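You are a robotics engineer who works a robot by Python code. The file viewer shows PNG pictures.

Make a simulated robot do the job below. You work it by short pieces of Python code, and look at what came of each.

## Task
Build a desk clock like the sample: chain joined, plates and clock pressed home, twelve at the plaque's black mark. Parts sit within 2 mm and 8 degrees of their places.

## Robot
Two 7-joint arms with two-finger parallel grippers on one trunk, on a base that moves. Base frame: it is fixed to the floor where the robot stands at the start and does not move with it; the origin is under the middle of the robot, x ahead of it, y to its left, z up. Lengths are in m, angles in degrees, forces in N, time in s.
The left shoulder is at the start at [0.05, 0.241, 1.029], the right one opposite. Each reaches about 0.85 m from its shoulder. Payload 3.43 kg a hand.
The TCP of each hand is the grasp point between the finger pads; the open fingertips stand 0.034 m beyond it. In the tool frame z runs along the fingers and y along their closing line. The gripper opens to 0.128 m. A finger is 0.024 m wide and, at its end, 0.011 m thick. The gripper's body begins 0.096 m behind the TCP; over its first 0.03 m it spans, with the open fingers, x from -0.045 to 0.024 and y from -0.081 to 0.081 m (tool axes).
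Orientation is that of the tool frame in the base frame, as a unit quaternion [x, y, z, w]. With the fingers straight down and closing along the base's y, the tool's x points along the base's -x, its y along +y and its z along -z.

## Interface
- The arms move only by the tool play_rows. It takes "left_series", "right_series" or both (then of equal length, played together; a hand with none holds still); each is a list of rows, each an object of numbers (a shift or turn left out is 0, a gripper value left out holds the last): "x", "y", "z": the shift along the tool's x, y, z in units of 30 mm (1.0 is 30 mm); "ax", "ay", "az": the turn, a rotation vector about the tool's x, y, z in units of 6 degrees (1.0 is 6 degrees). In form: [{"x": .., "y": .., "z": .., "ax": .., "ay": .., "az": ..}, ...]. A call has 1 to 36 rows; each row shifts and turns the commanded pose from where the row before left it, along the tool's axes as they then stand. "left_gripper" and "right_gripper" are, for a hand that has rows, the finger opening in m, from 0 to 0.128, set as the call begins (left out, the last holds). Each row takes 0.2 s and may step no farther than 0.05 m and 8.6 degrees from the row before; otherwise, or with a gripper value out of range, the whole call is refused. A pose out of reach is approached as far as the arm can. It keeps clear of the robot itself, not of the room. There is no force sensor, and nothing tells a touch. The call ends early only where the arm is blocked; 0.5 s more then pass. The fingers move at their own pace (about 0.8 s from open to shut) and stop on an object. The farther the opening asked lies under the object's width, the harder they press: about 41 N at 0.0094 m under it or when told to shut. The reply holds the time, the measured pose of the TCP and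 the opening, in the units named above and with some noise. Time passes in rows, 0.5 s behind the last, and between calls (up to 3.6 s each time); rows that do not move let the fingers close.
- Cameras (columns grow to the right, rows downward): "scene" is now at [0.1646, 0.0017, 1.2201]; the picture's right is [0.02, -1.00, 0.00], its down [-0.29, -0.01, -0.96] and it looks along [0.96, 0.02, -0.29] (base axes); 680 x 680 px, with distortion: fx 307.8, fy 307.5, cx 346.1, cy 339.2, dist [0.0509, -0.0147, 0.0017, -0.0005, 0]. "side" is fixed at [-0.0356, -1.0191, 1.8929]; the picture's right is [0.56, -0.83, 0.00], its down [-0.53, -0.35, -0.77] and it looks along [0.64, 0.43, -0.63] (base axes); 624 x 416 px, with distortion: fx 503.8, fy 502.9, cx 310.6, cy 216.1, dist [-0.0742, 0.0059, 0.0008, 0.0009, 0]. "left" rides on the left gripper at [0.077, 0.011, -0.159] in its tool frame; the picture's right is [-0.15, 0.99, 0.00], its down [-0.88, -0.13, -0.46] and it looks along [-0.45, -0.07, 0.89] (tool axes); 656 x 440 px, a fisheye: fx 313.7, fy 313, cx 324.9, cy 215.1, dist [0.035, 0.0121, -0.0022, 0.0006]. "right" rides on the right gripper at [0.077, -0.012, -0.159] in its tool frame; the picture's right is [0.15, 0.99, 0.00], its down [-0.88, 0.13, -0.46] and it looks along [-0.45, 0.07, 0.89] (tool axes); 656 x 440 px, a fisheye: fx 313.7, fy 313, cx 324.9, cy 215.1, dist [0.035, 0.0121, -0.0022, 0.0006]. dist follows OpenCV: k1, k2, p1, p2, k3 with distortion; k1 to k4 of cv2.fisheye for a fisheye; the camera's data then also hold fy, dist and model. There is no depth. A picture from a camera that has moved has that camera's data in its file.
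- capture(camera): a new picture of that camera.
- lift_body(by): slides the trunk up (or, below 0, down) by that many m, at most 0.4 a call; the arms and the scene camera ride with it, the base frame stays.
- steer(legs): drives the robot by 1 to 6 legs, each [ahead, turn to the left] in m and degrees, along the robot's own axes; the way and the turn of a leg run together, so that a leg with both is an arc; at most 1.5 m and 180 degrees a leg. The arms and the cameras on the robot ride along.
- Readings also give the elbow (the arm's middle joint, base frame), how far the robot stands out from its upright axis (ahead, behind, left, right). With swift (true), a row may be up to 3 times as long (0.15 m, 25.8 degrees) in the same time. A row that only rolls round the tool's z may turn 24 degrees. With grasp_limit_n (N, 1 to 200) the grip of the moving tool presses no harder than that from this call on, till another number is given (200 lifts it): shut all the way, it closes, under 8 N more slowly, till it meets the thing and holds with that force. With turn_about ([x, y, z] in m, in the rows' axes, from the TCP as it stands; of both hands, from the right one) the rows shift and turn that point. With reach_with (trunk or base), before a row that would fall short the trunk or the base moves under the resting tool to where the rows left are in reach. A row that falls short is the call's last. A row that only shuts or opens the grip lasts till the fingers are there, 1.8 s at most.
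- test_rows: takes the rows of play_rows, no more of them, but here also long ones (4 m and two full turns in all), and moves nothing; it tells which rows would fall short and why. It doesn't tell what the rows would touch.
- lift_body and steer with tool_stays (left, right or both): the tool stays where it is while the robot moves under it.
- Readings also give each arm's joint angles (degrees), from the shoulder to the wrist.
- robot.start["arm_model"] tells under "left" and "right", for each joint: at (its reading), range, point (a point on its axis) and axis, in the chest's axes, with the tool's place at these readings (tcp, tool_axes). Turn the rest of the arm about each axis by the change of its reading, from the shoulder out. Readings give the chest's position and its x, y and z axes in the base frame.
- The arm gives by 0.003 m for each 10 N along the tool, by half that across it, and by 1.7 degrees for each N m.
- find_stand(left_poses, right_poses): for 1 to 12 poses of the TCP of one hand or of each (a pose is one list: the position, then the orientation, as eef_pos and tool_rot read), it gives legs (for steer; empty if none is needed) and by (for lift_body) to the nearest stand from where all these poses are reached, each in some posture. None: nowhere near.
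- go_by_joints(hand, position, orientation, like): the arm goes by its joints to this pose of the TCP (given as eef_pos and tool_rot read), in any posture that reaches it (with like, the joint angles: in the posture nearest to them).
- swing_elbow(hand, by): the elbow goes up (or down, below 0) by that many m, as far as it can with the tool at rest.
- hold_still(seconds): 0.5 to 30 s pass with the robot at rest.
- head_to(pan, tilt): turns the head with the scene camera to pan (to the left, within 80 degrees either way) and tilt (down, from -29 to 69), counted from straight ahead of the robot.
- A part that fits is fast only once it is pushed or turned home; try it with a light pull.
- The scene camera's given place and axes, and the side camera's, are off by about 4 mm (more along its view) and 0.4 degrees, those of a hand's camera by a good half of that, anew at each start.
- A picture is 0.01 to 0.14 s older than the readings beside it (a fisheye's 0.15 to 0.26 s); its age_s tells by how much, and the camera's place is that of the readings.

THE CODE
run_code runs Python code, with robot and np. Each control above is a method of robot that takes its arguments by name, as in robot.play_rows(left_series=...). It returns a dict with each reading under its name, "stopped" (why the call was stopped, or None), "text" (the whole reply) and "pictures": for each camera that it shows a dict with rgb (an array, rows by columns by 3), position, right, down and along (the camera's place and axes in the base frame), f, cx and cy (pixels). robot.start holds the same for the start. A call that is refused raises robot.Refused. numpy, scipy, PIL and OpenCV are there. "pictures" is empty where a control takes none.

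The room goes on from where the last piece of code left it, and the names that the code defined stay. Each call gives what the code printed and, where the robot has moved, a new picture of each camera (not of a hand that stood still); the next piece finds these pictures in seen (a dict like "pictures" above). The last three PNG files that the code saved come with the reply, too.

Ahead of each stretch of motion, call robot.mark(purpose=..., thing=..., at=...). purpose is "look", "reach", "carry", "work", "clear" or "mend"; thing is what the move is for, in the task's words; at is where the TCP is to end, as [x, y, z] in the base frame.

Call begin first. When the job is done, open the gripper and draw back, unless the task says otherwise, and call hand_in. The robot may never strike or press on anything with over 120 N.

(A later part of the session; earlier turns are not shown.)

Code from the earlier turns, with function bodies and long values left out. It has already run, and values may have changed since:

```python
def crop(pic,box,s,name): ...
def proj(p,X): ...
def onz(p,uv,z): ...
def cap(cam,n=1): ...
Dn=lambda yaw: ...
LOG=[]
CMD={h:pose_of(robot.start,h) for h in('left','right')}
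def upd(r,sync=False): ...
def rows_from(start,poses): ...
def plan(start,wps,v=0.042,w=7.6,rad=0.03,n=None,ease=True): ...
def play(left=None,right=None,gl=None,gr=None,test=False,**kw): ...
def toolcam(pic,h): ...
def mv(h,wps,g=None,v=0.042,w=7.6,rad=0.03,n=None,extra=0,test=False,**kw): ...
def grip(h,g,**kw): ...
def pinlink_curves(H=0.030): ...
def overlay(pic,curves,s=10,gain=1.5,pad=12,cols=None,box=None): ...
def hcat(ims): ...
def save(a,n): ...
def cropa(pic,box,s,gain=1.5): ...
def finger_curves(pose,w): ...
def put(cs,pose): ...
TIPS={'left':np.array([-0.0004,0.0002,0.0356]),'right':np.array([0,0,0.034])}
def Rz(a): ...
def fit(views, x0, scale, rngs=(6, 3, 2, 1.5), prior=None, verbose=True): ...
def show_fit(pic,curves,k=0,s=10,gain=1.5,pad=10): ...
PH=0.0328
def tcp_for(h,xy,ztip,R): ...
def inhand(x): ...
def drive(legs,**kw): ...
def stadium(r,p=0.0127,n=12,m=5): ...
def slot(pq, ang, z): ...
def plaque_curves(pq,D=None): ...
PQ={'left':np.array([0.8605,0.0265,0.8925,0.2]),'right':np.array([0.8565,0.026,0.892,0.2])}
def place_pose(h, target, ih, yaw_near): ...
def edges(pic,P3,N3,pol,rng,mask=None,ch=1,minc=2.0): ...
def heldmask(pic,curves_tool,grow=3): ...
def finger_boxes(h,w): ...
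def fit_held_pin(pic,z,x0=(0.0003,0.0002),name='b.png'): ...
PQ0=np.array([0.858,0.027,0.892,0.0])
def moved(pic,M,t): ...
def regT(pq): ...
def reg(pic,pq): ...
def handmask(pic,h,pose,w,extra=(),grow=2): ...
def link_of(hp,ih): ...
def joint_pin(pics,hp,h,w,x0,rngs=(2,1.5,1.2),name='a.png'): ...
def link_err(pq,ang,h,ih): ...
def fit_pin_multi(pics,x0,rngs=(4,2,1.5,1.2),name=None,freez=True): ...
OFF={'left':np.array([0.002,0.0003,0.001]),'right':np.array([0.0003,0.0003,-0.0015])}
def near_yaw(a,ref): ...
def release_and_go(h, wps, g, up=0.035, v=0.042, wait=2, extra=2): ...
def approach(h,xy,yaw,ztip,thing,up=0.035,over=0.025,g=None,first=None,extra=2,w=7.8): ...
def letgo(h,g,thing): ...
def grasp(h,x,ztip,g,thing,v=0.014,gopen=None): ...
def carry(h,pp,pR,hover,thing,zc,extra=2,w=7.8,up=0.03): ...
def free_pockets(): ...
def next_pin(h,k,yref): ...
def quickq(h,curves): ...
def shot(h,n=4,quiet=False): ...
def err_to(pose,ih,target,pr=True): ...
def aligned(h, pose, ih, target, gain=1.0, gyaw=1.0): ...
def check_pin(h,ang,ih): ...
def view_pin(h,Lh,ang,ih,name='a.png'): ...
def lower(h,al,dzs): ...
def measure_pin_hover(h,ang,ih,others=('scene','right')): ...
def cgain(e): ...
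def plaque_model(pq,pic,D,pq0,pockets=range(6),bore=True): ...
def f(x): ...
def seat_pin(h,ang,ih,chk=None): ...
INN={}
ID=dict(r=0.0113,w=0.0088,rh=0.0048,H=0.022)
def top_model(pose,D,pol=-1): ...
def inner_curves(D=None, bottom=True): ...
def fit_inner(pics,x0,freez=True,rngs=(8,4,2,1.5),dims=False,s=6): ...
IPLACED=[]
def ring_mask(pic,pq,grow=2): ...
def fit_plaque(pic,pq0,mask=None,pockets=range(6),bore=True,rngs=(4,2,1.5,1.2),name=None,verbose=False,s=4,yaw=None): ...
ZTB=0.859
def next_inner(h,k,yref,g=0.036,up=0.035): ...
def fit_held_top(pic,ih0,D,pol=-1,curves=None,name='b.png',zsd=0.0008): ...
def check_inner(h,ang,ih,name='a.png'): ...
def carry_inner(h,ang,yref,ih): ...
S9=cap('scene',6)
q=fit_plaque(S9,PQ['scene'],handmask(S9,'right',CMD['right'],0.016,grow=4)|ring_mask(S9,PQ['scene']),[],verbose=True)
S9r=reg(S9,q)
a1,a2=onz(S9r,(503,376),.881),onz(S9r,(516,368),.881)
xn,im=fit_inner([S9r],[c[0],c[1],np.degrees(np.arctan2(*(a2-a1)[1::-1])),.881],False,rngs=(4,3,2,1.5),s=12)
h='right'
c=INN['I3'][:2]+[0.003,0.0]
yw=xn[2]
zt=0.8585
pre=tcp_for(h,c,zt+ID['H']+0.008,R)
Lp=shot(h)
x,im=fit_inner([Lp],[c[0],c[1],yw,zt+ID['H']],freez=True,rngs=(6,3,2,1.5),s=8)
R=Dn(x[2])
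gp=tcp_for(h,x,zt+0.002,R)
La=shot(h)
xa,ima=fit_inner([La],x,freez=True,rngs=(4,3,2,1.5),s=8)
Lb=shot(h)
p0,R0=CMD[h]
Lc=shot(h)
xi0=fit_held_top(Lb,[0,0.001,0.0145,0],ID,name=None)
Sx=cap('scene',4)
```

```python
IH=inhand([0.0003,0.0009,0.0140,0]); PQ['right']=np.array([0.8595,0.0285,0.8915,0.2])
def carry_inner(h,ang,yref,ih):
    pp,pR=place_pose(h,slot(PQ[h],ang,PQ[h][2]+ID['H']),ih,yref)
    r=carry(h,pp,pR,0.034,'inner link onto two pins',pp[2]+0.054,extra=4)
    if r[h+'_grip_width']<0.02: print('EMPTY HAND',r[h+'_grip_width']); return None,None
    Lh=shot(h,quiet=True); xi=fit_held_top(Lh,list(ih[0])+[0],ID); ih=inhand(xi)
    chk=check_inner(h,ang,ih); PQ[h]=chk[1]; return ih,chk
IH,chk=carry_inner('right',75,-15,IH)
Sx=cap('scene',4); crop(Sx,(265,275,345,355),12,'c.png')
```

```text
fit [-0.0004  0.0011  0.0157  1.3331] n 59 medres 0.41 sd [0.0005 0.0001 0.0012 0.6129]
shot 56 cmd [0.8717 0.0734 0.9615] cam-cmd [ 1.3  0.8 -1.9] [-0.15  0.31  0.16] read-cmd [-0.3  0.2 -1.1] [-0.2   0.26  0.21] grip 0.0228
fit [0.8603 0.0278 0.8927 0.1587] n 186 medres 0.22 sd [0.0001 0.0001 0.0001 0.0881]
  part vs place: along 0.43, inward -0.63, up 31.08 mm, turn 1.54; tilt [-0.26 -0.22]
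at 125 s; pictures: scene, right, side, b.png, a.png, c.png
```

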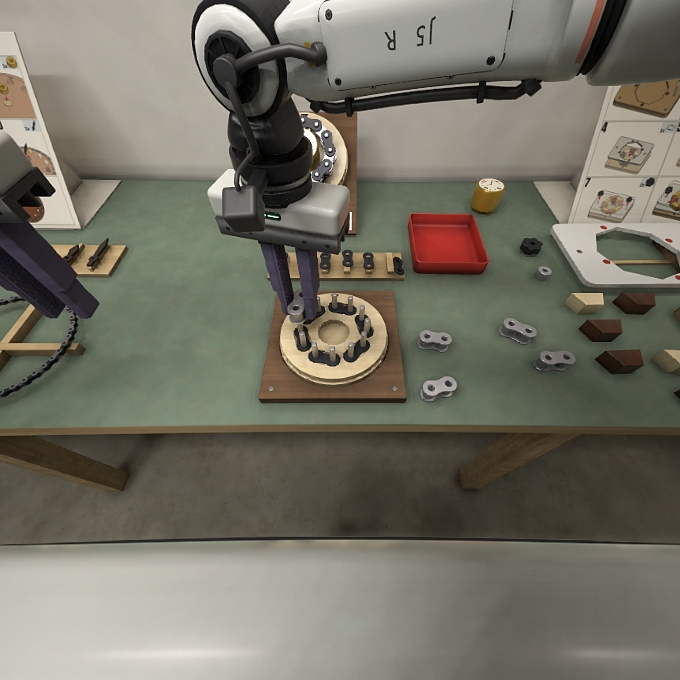

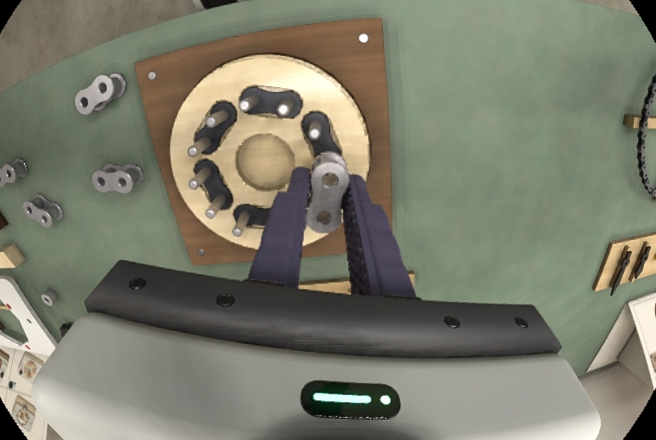

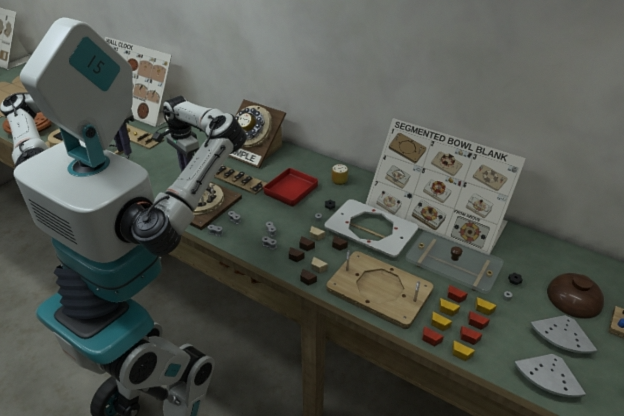

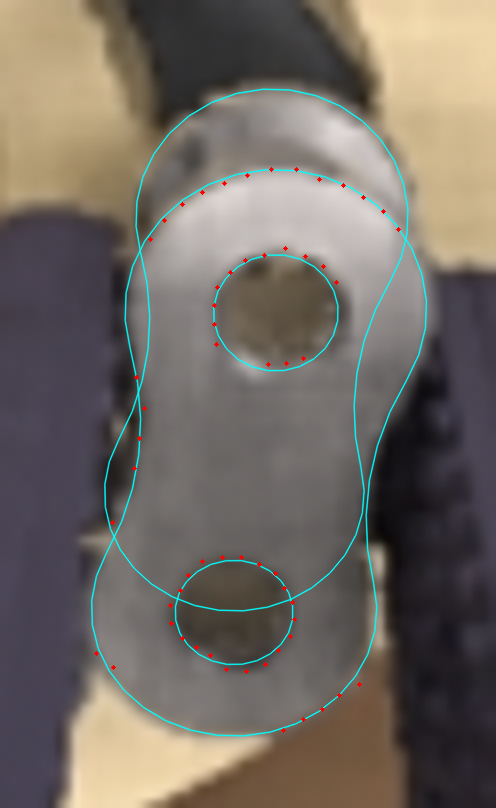

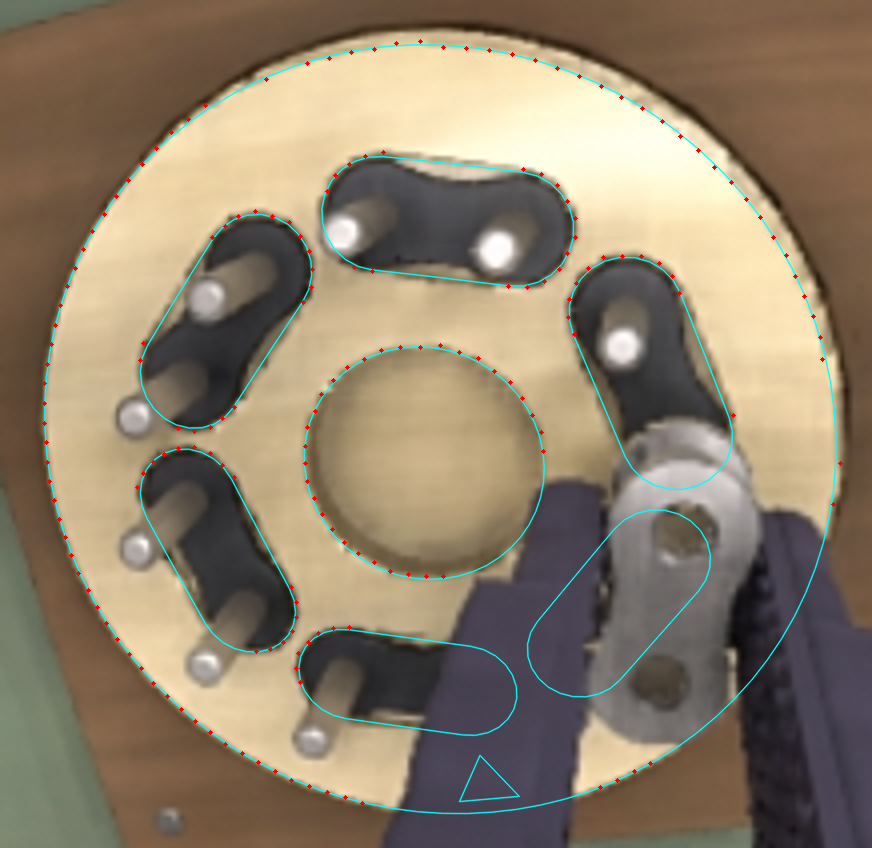

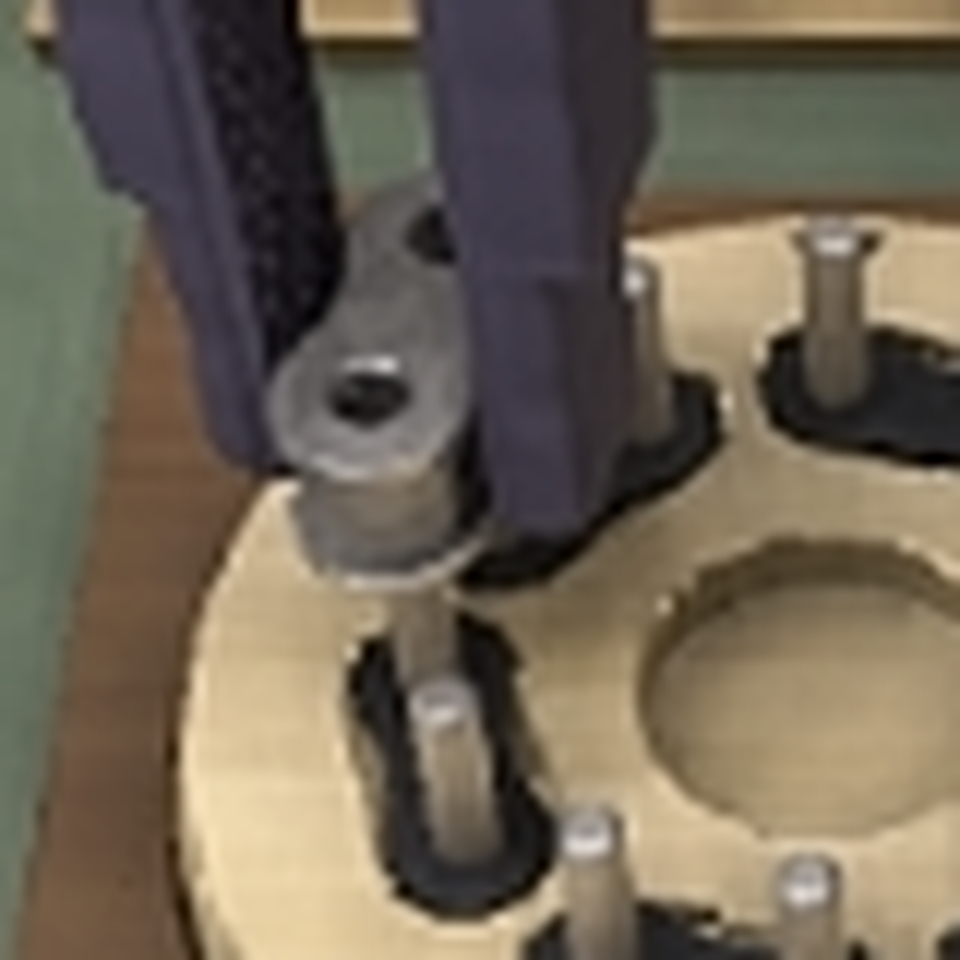

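```python
IH=inhand([0.0003,0.0009,0.0140,0])
def start_inner(h,ang,ih,chk):
    Lh,q,tg,_=chk; d,a_=err_to(Lh['pose'],ih,tg)
    al=aligned(h,Lh['pose'],ih,tg,0.85); robot.mark(purpose='carry',thing='inner link onto two pins',at=[float(v) for v in al[0]])
    lower(h,al,[min(d[2]/1000,0.0325)-0.0005,0.030,0.027,0.024,0.024,0.024])
    return check_inner(h,ang,ih)
chk2=start_inner('right',75,IH,chk)
Sx=cap('scene',4); crop(Sx,(265,275,345,355),12,'c.png')
```

```text
part vs place: along 1.10, inward -0.39, up 32.81 mm, turn 0.20; tilt [-0.26 -0.22]
shot 57 cmd [0.8725 0.0728 0.9527] cam-cmd [ 2.8  0.4 -1. ] [-0.29  0.27 -0.17] read-cmd [0.8 0.6 0. ] [-0.07  0.36 -0.17] grip 0.0228
fit [0.8602 0.0275 0.8923 0.1318] n 186 medres 0.24 sd [0.0001 0.0001 0.0001 0.1031]
  part vs place: along 0.13, inward -0.39, up 24.36 mm, turn -0.30; tilt [-0.19 -0.35]
at 127 s; pictures: scene, right, side, a.png, c.png
```

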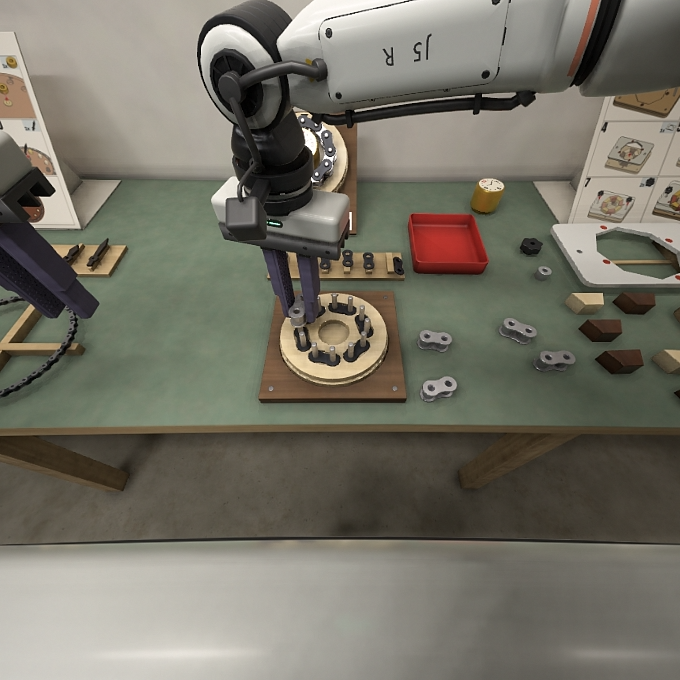

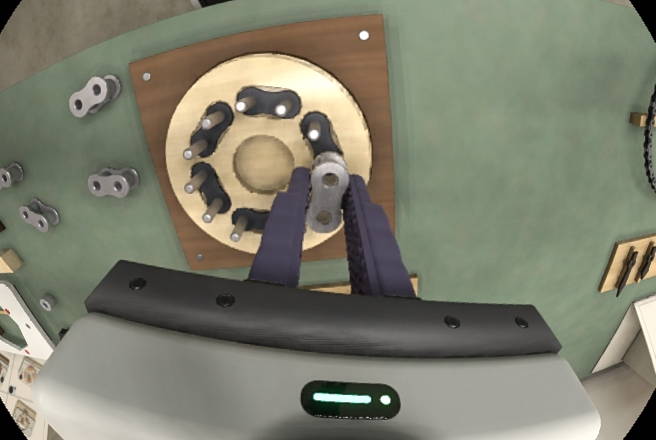

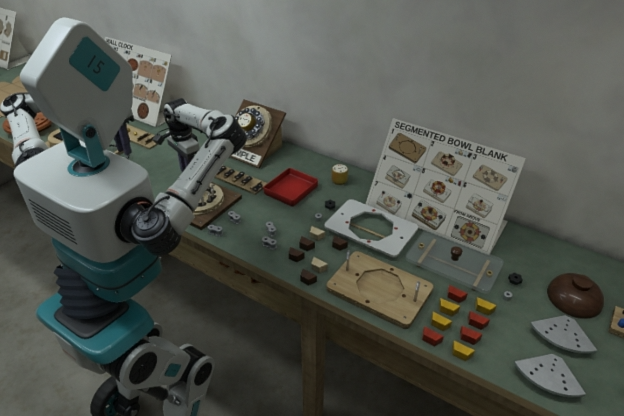

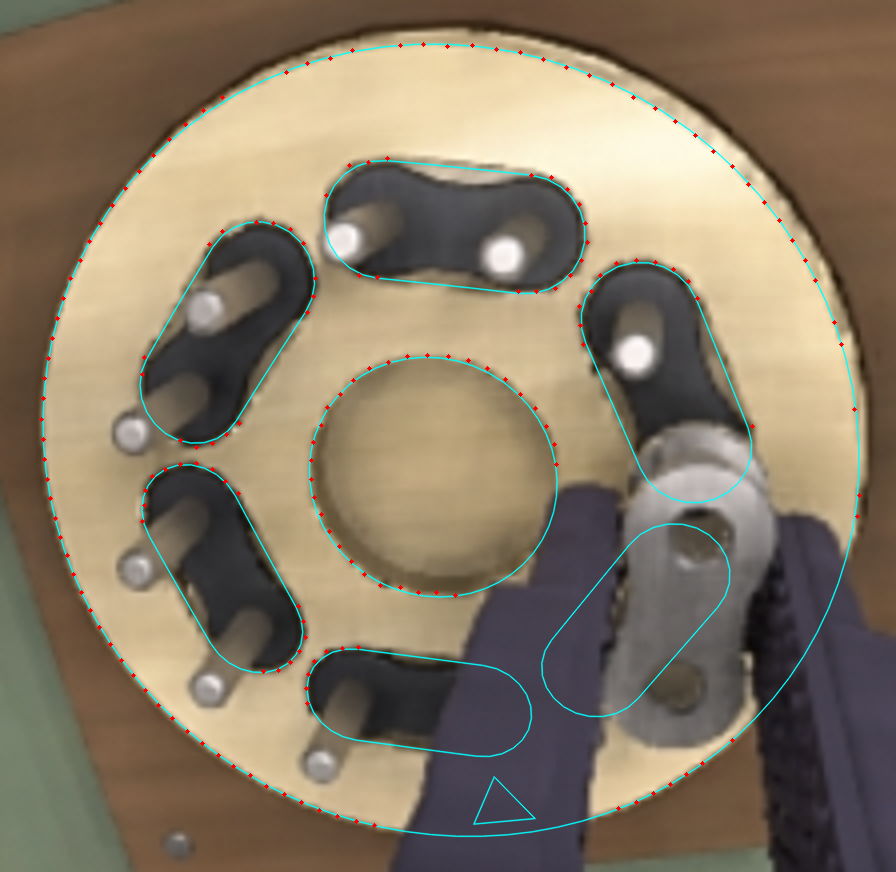

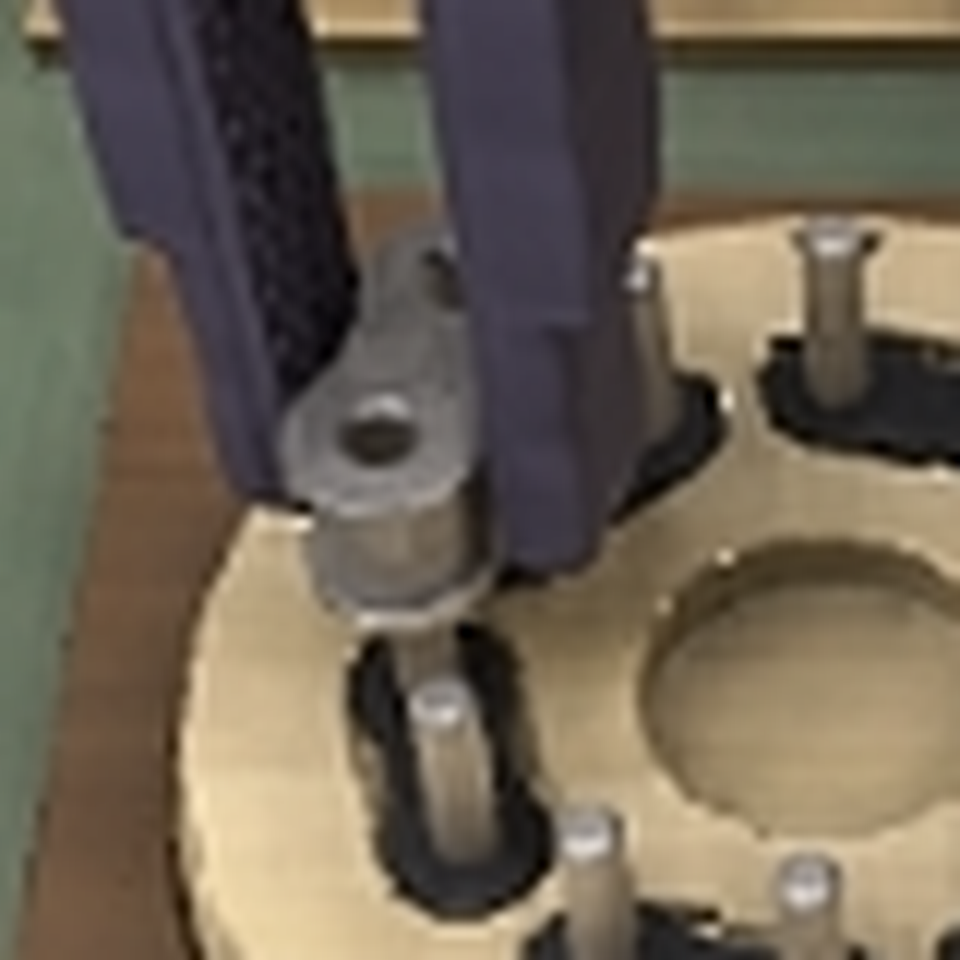

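```python
def seat_inner(h,ang,ih,chk,frm=0.024):
    Lh,q,tg,_=chk; al=aligned(h,Lh['pose'],ih,tg,0.5,0.5)
    lower(h,al,[z for z in(0.019,0.012,0.006,0.002) if z<frm]+[-0.0006]*4)
    c=check_inner(h,ang,ih); Sx=cap('scene',4); crop(Sx,(275,275,395,385),8,'c.png'); return c
chk3=seat_inner('right',75,IH,chk2)
```

```text
shot 58 cmd [0.8725 0.0726 0.9277] cam-cmd [ 0.9  0.1 -0.2] [-0.17  0.24 -0.37] read-cmd [ 0.5 -0.3 -1.3] [-0.08  0.24 -0.32] grip 0.0228
fit [0.8605 0.0284 0.8914 0.1095] n 179 medres 0.23 sd [0.     0.0001 0.0001 0.1041]
  part vs place: along 0.15, inward 0.75, up 0.32 mm, turn -0.33; tilt [-0.19 -0.22]
at 128 s; pictures: scene, right, side, a.png, c.png
```

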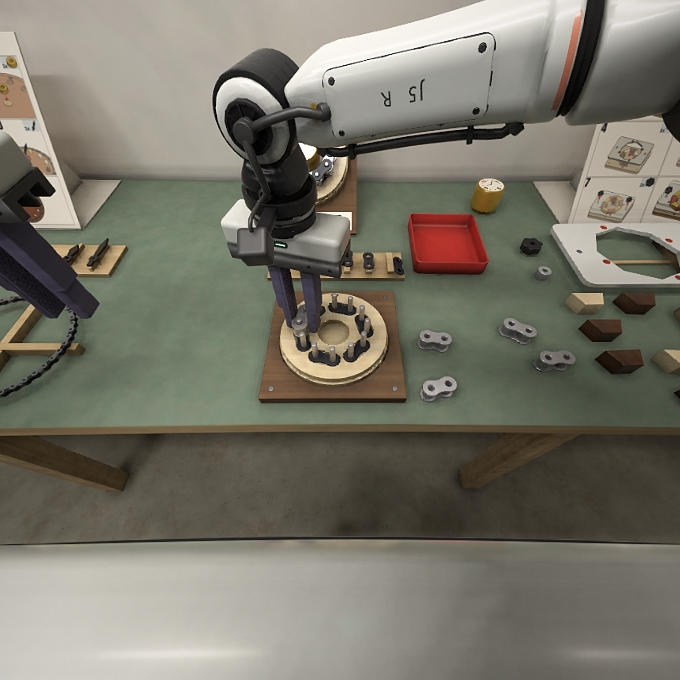

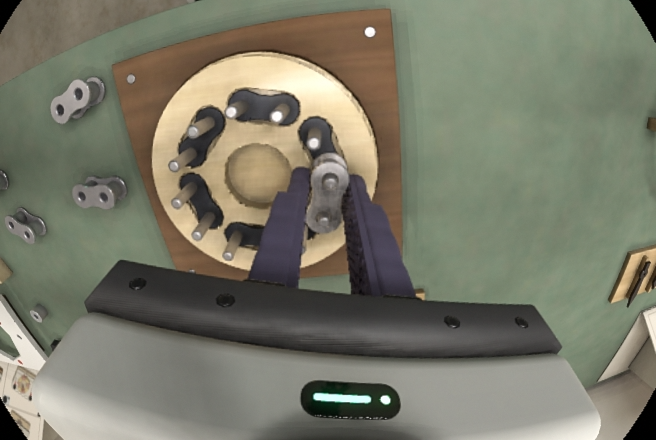

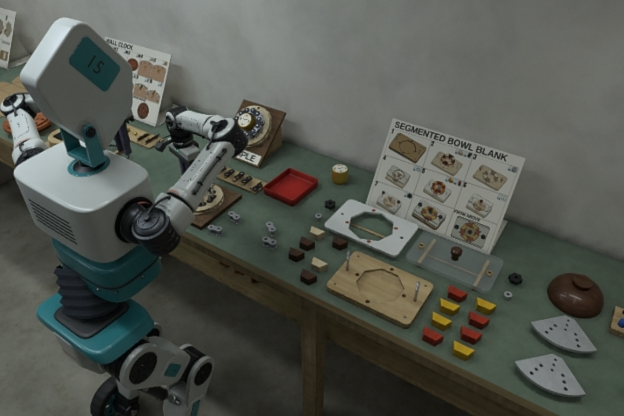

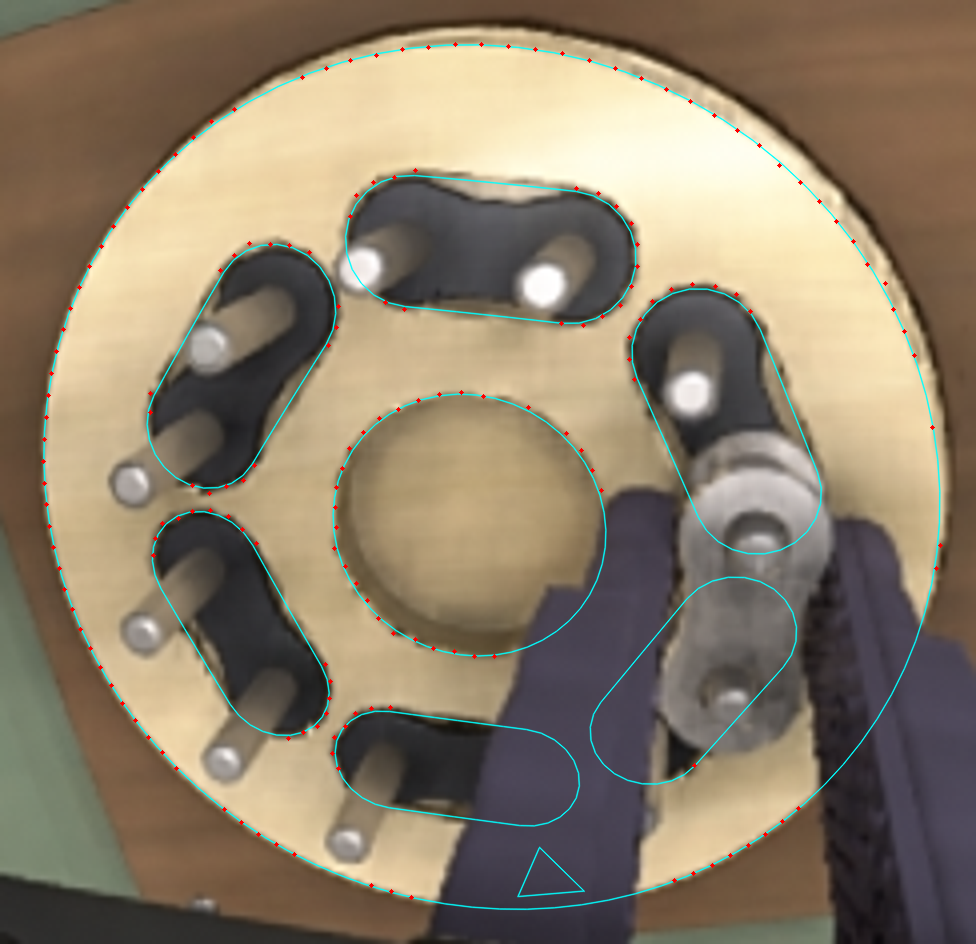

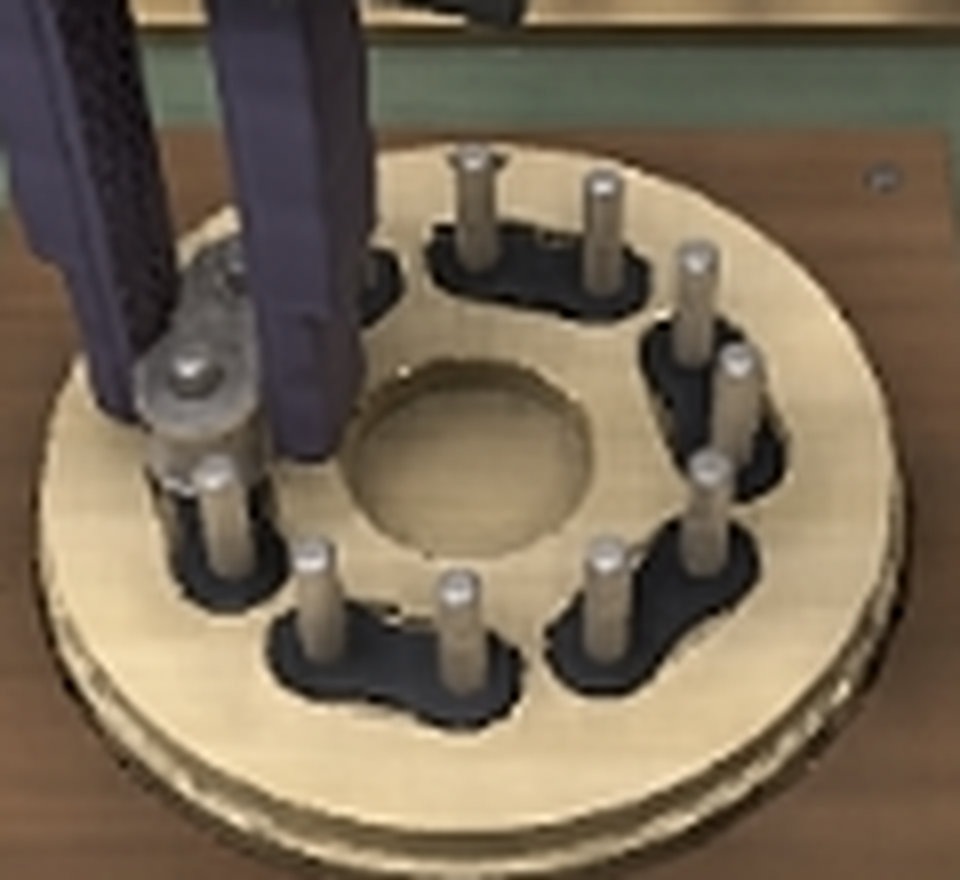

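```python
IPLACED.append(75)
def next_inner(h,k,yref,g=0.034,up=0.042):
    c=INN[k][:2]+OFF[h][:2]; yw=near_yaw(INN[k][2],yref); zt=ZTB+OFF[h][2]
    approach(h,c,yw,zt+ID['H']+0.008,'inner link',extra=3,g=g,up=up); Lp=shot(h)
    x,im=fit_inner([Lp],[c[0],c[1],yw,zt+ID['H']],freez=True,rngs=(6,3,2,1.5),s=8); save(im,'c.png')
    return x
def take_inner(h,x):
    zt=(x[3]-ID['H']+ZTB+OFF[h][2])/2
    w=grasp(h,x,zt+0.0015,0.015,'inner link'); Lb=shot(h,quiet=True)
    T=toolcam(Lb,h); xi=fit([(T,lambda x,p:top_model(inhand(list(x)+[0]),ID),None)],[TIPS[h][0],TIPS[h][1],TIPS[h][2]+0.0012-ID['H']],[.001]*3,(4,2,1.5,1.2),prior=[1,1,0.0005])
    save(show_fit(T,put(inner_curves(),inhand(list(xi)+[0])),s=8,gain=1.0),'b.png')
    return inhand(list(xi)+[0])
def carry(h,pp,pR,hover,thing,zc,extra=2,w=7.8,up=0.03):
    p0,R0=CMD[h]; robot.mark(purpose='carry',thing=thing,at=[float(v) for v in pp])
    s0=(p0+[0,0,0.008],R0)
    p_=[(p0+[0,0,0.002],R0),s0]+plan(s0,[(np.r_[p0[:2],max(zc,p0[2]+up)],R0),(np.r_[pp[:2],zc],pR),(pp+[0,0,hover],pR)],w=w,rad=0.022,v=0.038); p_+=[p_[-1]]*extra
    r=robot.test_rows(**{h+'_series':rows_from(CMD[h],p_[:36])})
    if 'every row is in reach' not in r['text']: print(r['text']); raise Exception('reach')
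    return play(**{h:p_})
def carry_inner(h,ang,yref,ih):
    pp,pR=place_pose(h,slot(PQ[h],ang,PQ[h][2]+ID['H']),ih,yref)
    r=carry(h,pp,pR,0.0345,'inner link onto two pins',pp[2]+0.054,extra=4)
    if r[h+'_grip_width']<0.02: print('EMPTY HAND',r[h+'_grip_width']); return None
    chk=check_inner(h,ang,ih); PQ[h]=chk[1]
    save(overlay(toolcam(chk[0],h),put(inner_curves(),ih),s=8,gain=1.0),'b.png'); return chk
OFF['right']=np.array([0.003,0.0003,-0.0003])
letgo('right',0.034,'inner link')
x=next_inner('right','I2',-75); IH=take_inner('right',x)
```

```text
shot 59 cmd [ 0.7763 -0.118   0.9236] cam-cmd [-1.5 -1.6  0.4] [0.07 0.14 0.  ] read-cmd [-0.7  1.3  0.4] [ 0.18 -0.14  0.07] grip 0.0345
fit [  0.7786  -0.1185 -75.0969   0.8801] n 102 medres 0.18 sd [0.0001 0.0001 0.2082 0.0004]
grip 0.0228
fit [0.0007 0.0011 0.014 ] n 102 medres 0.24 sd [0.0002 0.0001 0.0004]
at 134 s; pictures: scene, right, side, c.png, b.png
```

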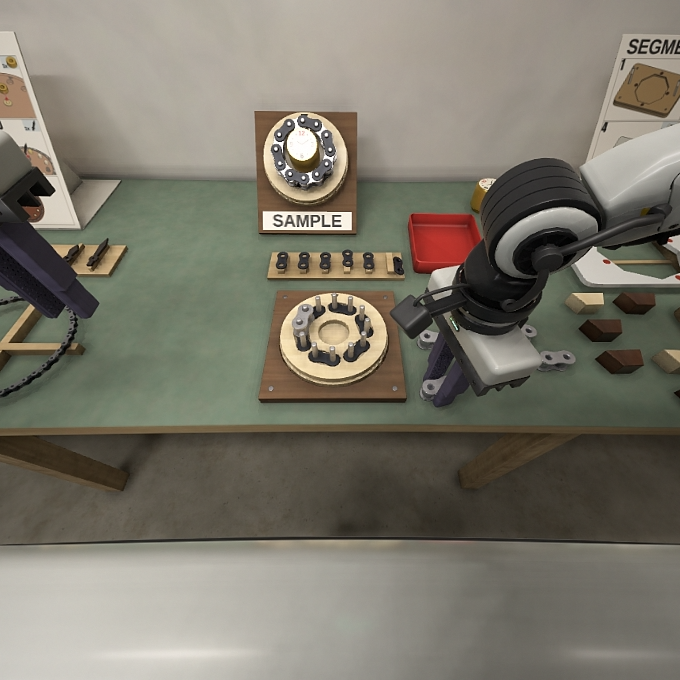

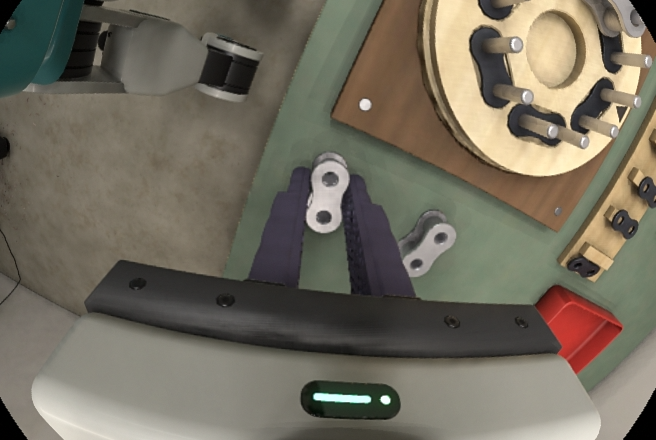

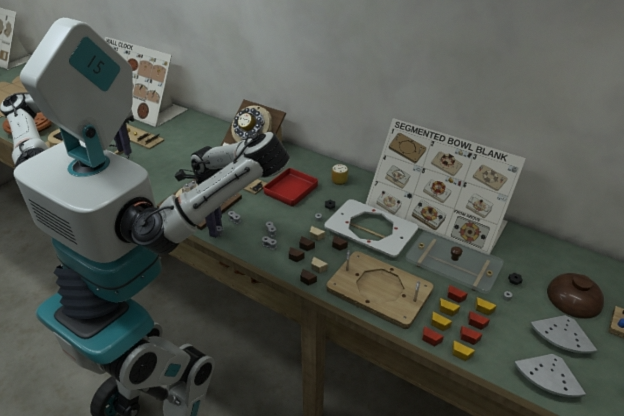

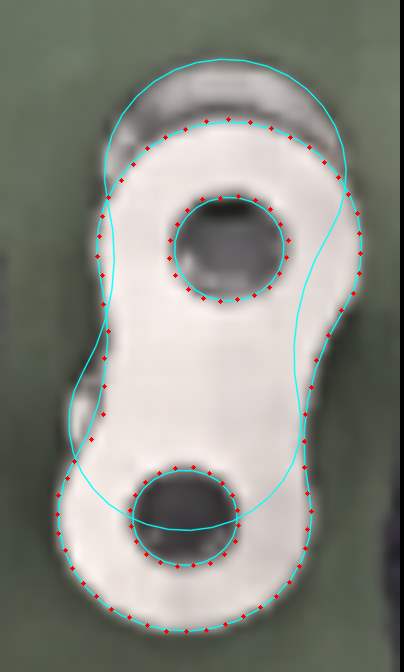

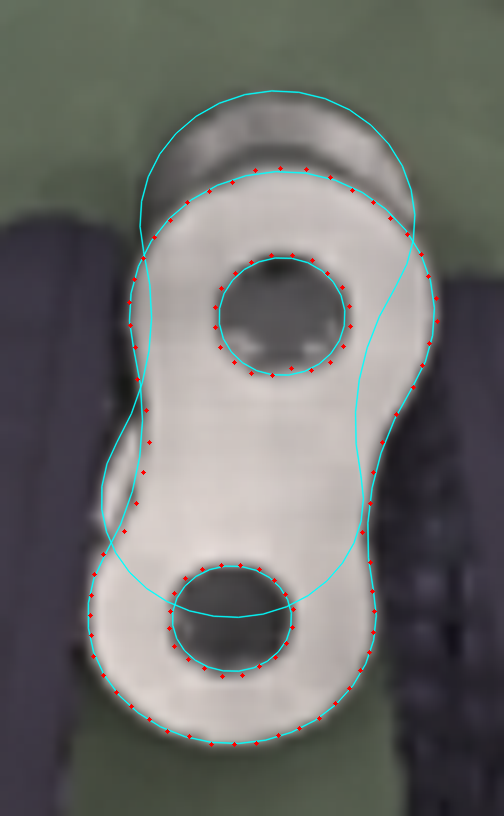

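```python
PQ['right']=np.array([0.8615,0.0275,0.8915,0.2])
chk=carry_inner('right',-165,-75,IH)
```

```text
shot 61 cmd [0.8149 0.0141 0.962 ] cam-cmd [ 0.7  0.8 -0.6] [ 0.03  0.05 -0.1 ] read-cmd [ 0.4  1.3 -0.9] [ 0.18 -0.14 -0.18] grip 0.0228
fit [0.8609 0.0267 0.8915 0.2921] n 174 medres 0.21 sd [0.0001 0.0001 0.0001 0.0837]
  part vs place: along -0.67, inward 0.82, up 34.47 mm, turn -0.20; tilt [0.04 0.04]
at 137 s; pictures: scene, right, side, a.png, b.png
```

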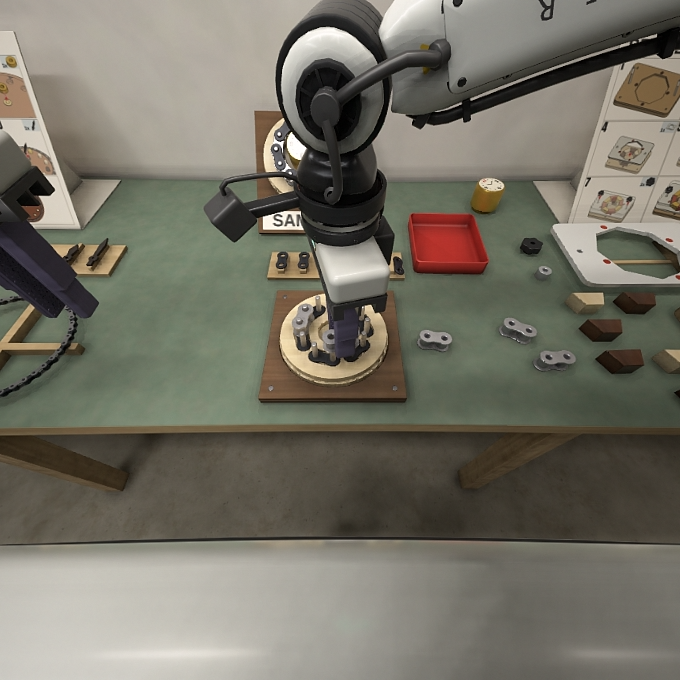

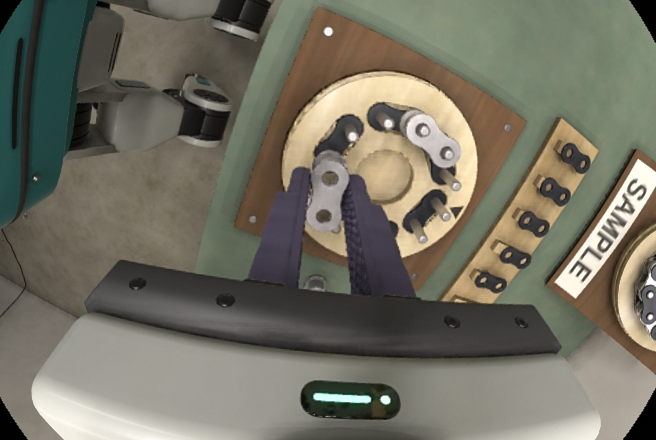

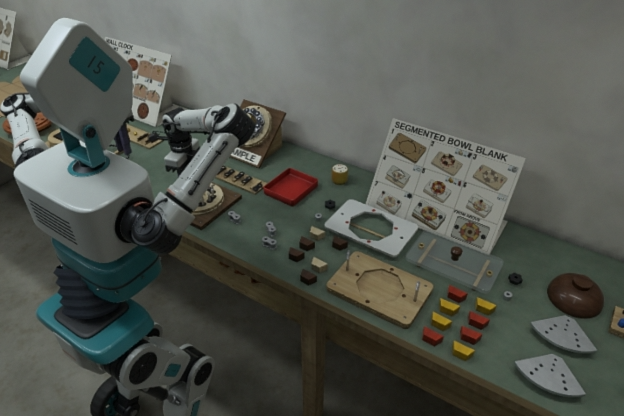

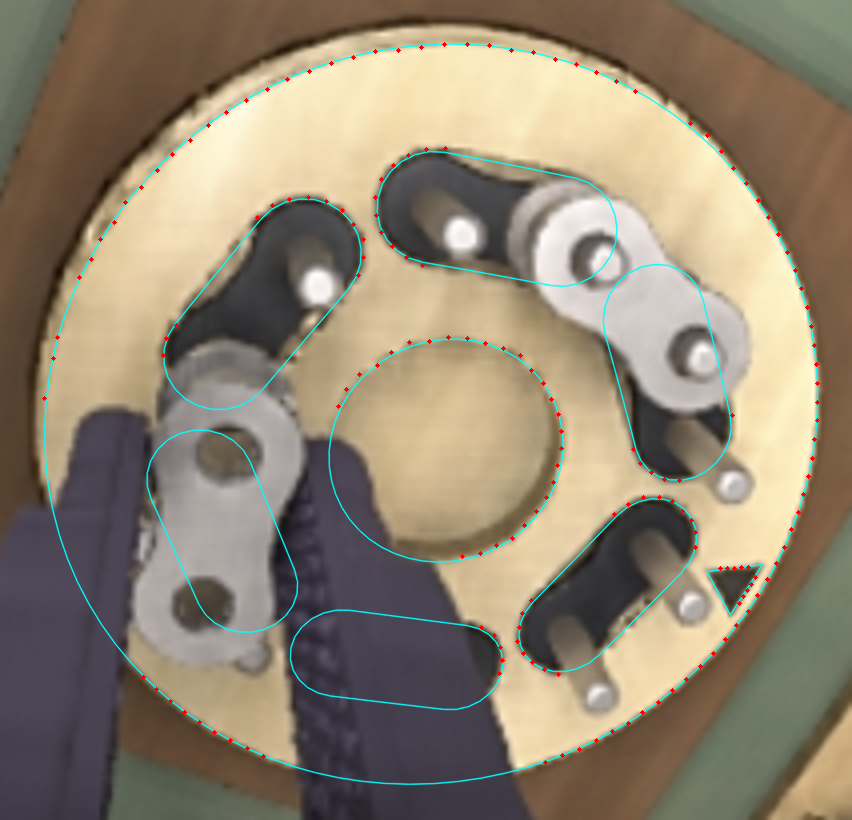

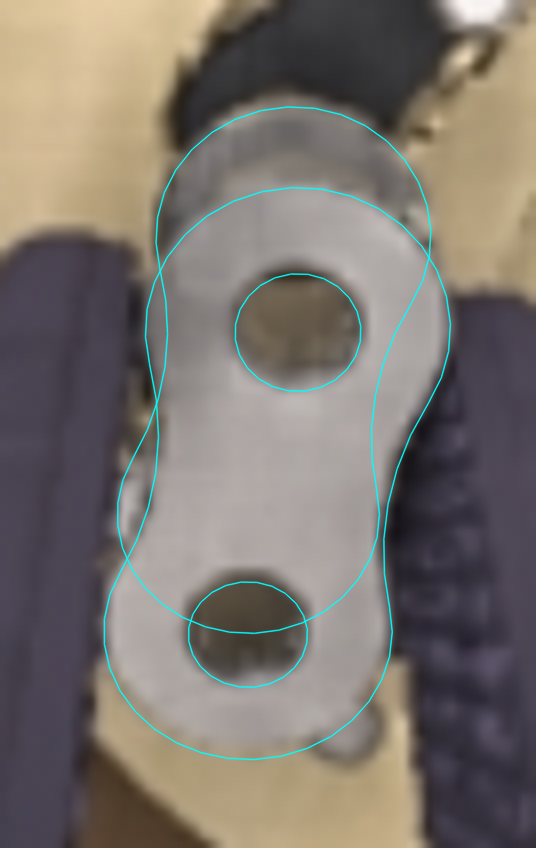

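```python
def refit_inner(h,Lh,ih):
    T=toolcam(Lh,h)
    def mdl(x,p):
        P_,N_,po=top_model(inhand(list(x)+[0]),ID); return P_,N_,np.where(po<0,0,po)
    xi=fit([(T,mdl,None)],ih[0],[.001]*3,(2.5,1.5,1.2),prior=[1,1,0.0004])
    save(show_fit(T,put(inner_curves(),inhand(list(xi)+[0])),s=8,gain=1.0),'b.png'); return inhand(list(xi)+[0])
def put_inner(h,ang,ih,chk):
    c2=start_inner(h,ang,ih,chk)
    if c2[3][0][2]>26.0: print('NOT ENTERING'); return c2
    c3=seat_inner(h,ang,ih,c2); return c3
IH=refit_inner('right',chk[0],IH)
c3=put_inner('right',-165,IH,chk)
```

```text
fit [-0.      0.0012  0.0173] n 99 medres 0.32 sd [0.0003 0.0001 0.0008]
  part vs place: along 0.03, inward 0.86, up 31.13 mm, turn -0.20; tilt [0.04 0.04]
shot 62 cmd [0.8142 0.014  0.9548] cam-cmd [ 0.2 -1.7 -0.6] [-0.01  0.06  0.1 ] read-cmd [ 0.5 -0.4  0.8] [ 0.18 -0.14  0.04] grip 0.0228
fit [0.8616 0.0273 0.8892 0.3337] n 173 medres 0.21 sd [0.0001 0.0001 0.0001 0.0874]
  part vs place: along 0.36, inward -0.71, up 26.32 mm, turn 0.17; tilt [0.01 0.06]
NOT ENTERING
at 138 s; pictures: scene, right, side, b.png, a.png
```

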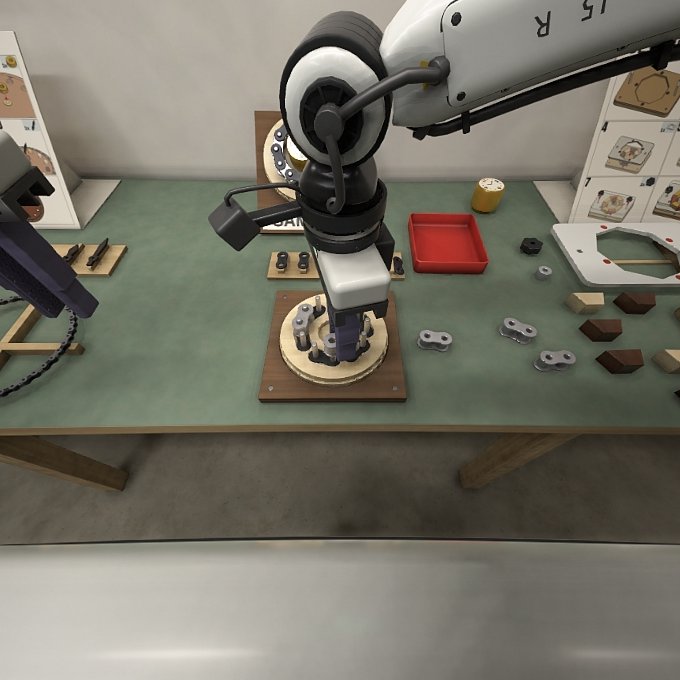

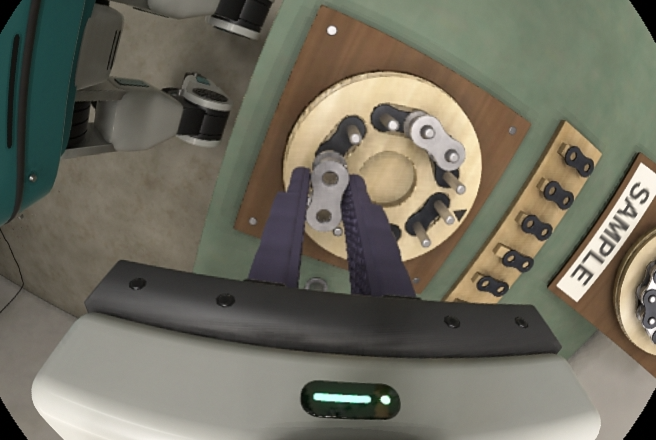

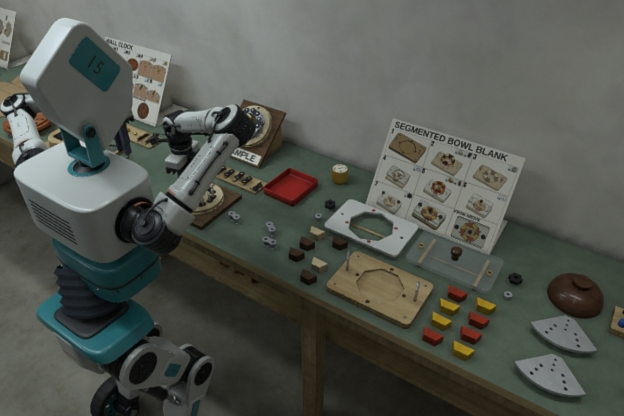

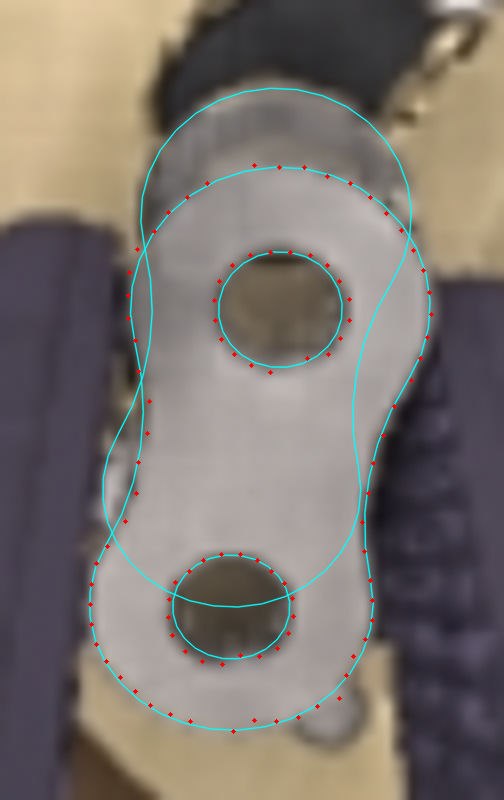

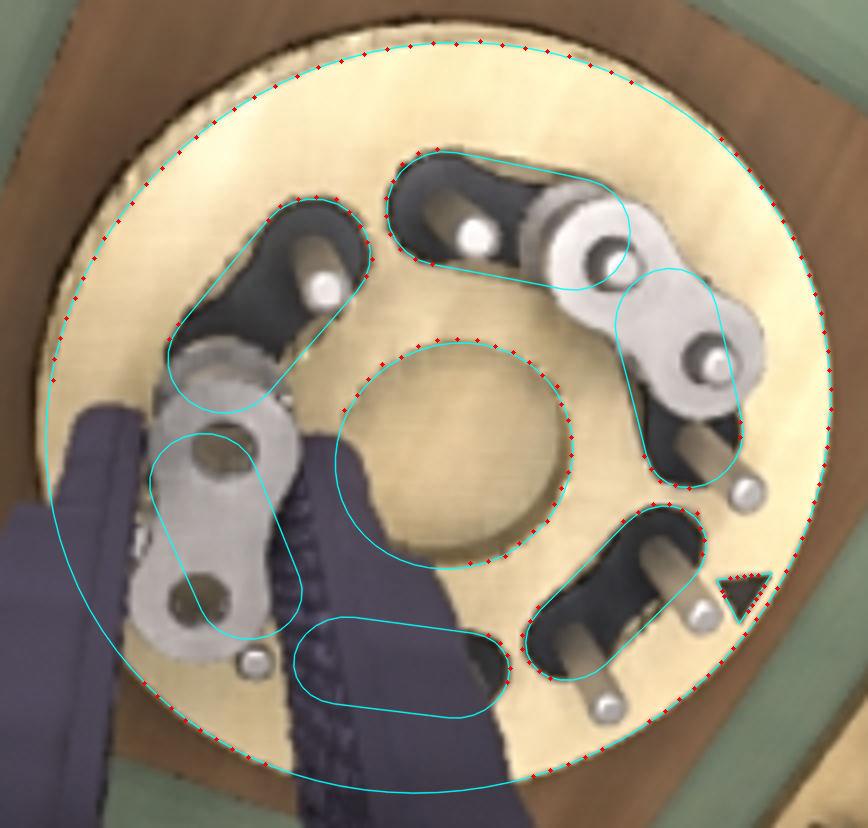

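```python
def other_views(h,Lh,q,curves_tool,others):
    M,t=regT(q); hp=(M@Lh['pose'][0]+t,M@Lh['pose'][1]); out=[]
    for o_ in others:
        p=cap('scene',6) if o_=='scene' else shot(o_,6,True); q0=PQ[o_]; pr=reg(p,q0)
        m=handmask(pr,h,hp,Lh['grip'],[np.vstack(put(curves_tool,hp))],3)|ring_mask(p,q0)
        qq=fit_plaque(p,q0,m,[],verbose=True); out.append(reg(p,qq))
    return hp,out
hp,ov=other_views('right',c3[0],c3[1],put(inner_curves(),IH),('scene','left'))
lk=link_of(hp,IH); pins=sum([put(pinlink_curves(PH)[2:],slot(PQ0,a_,.889)) for a_ in(165,-135)],[])
save(hcat([overlay(p,put(inner_curves(),lk)+finger_curves(hp,.0228),s=12,gain=1.2,pad=12) for p in ov]),'a.png')
save(hcat([overlay(p,put(inner_curves(),lk)+finger_curves(hp,.0228),s=12,gain=1.2,pad=12,cols=[(0,0,0)]*0 or None)*0+cropa(p,(lambda uv:(int(uv[:,0].min()-12),int(uv[:,1].min()-12),int(uv[:,0].max()+12),int(uv[:,1].max()+12)))(np.vstack([proj(p,c) for c in put(inner_curves(),lk)+finger_curves(hp,.0228)])),12,1.2) for p in ov]),'b.png')
```

```text
fit [0.8588 0.0269 0.8916 0.2308] n 121 medres 0.10 sd [0.0001 0.     0.0002 0.0903]
fit [0.8602 0.0282 0.8934 0.0295] n 163 medres 0.19 sd [0.0001 0.0003 0.0003 0.1474]
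at 138 s; pictures: a.png, b.png
```

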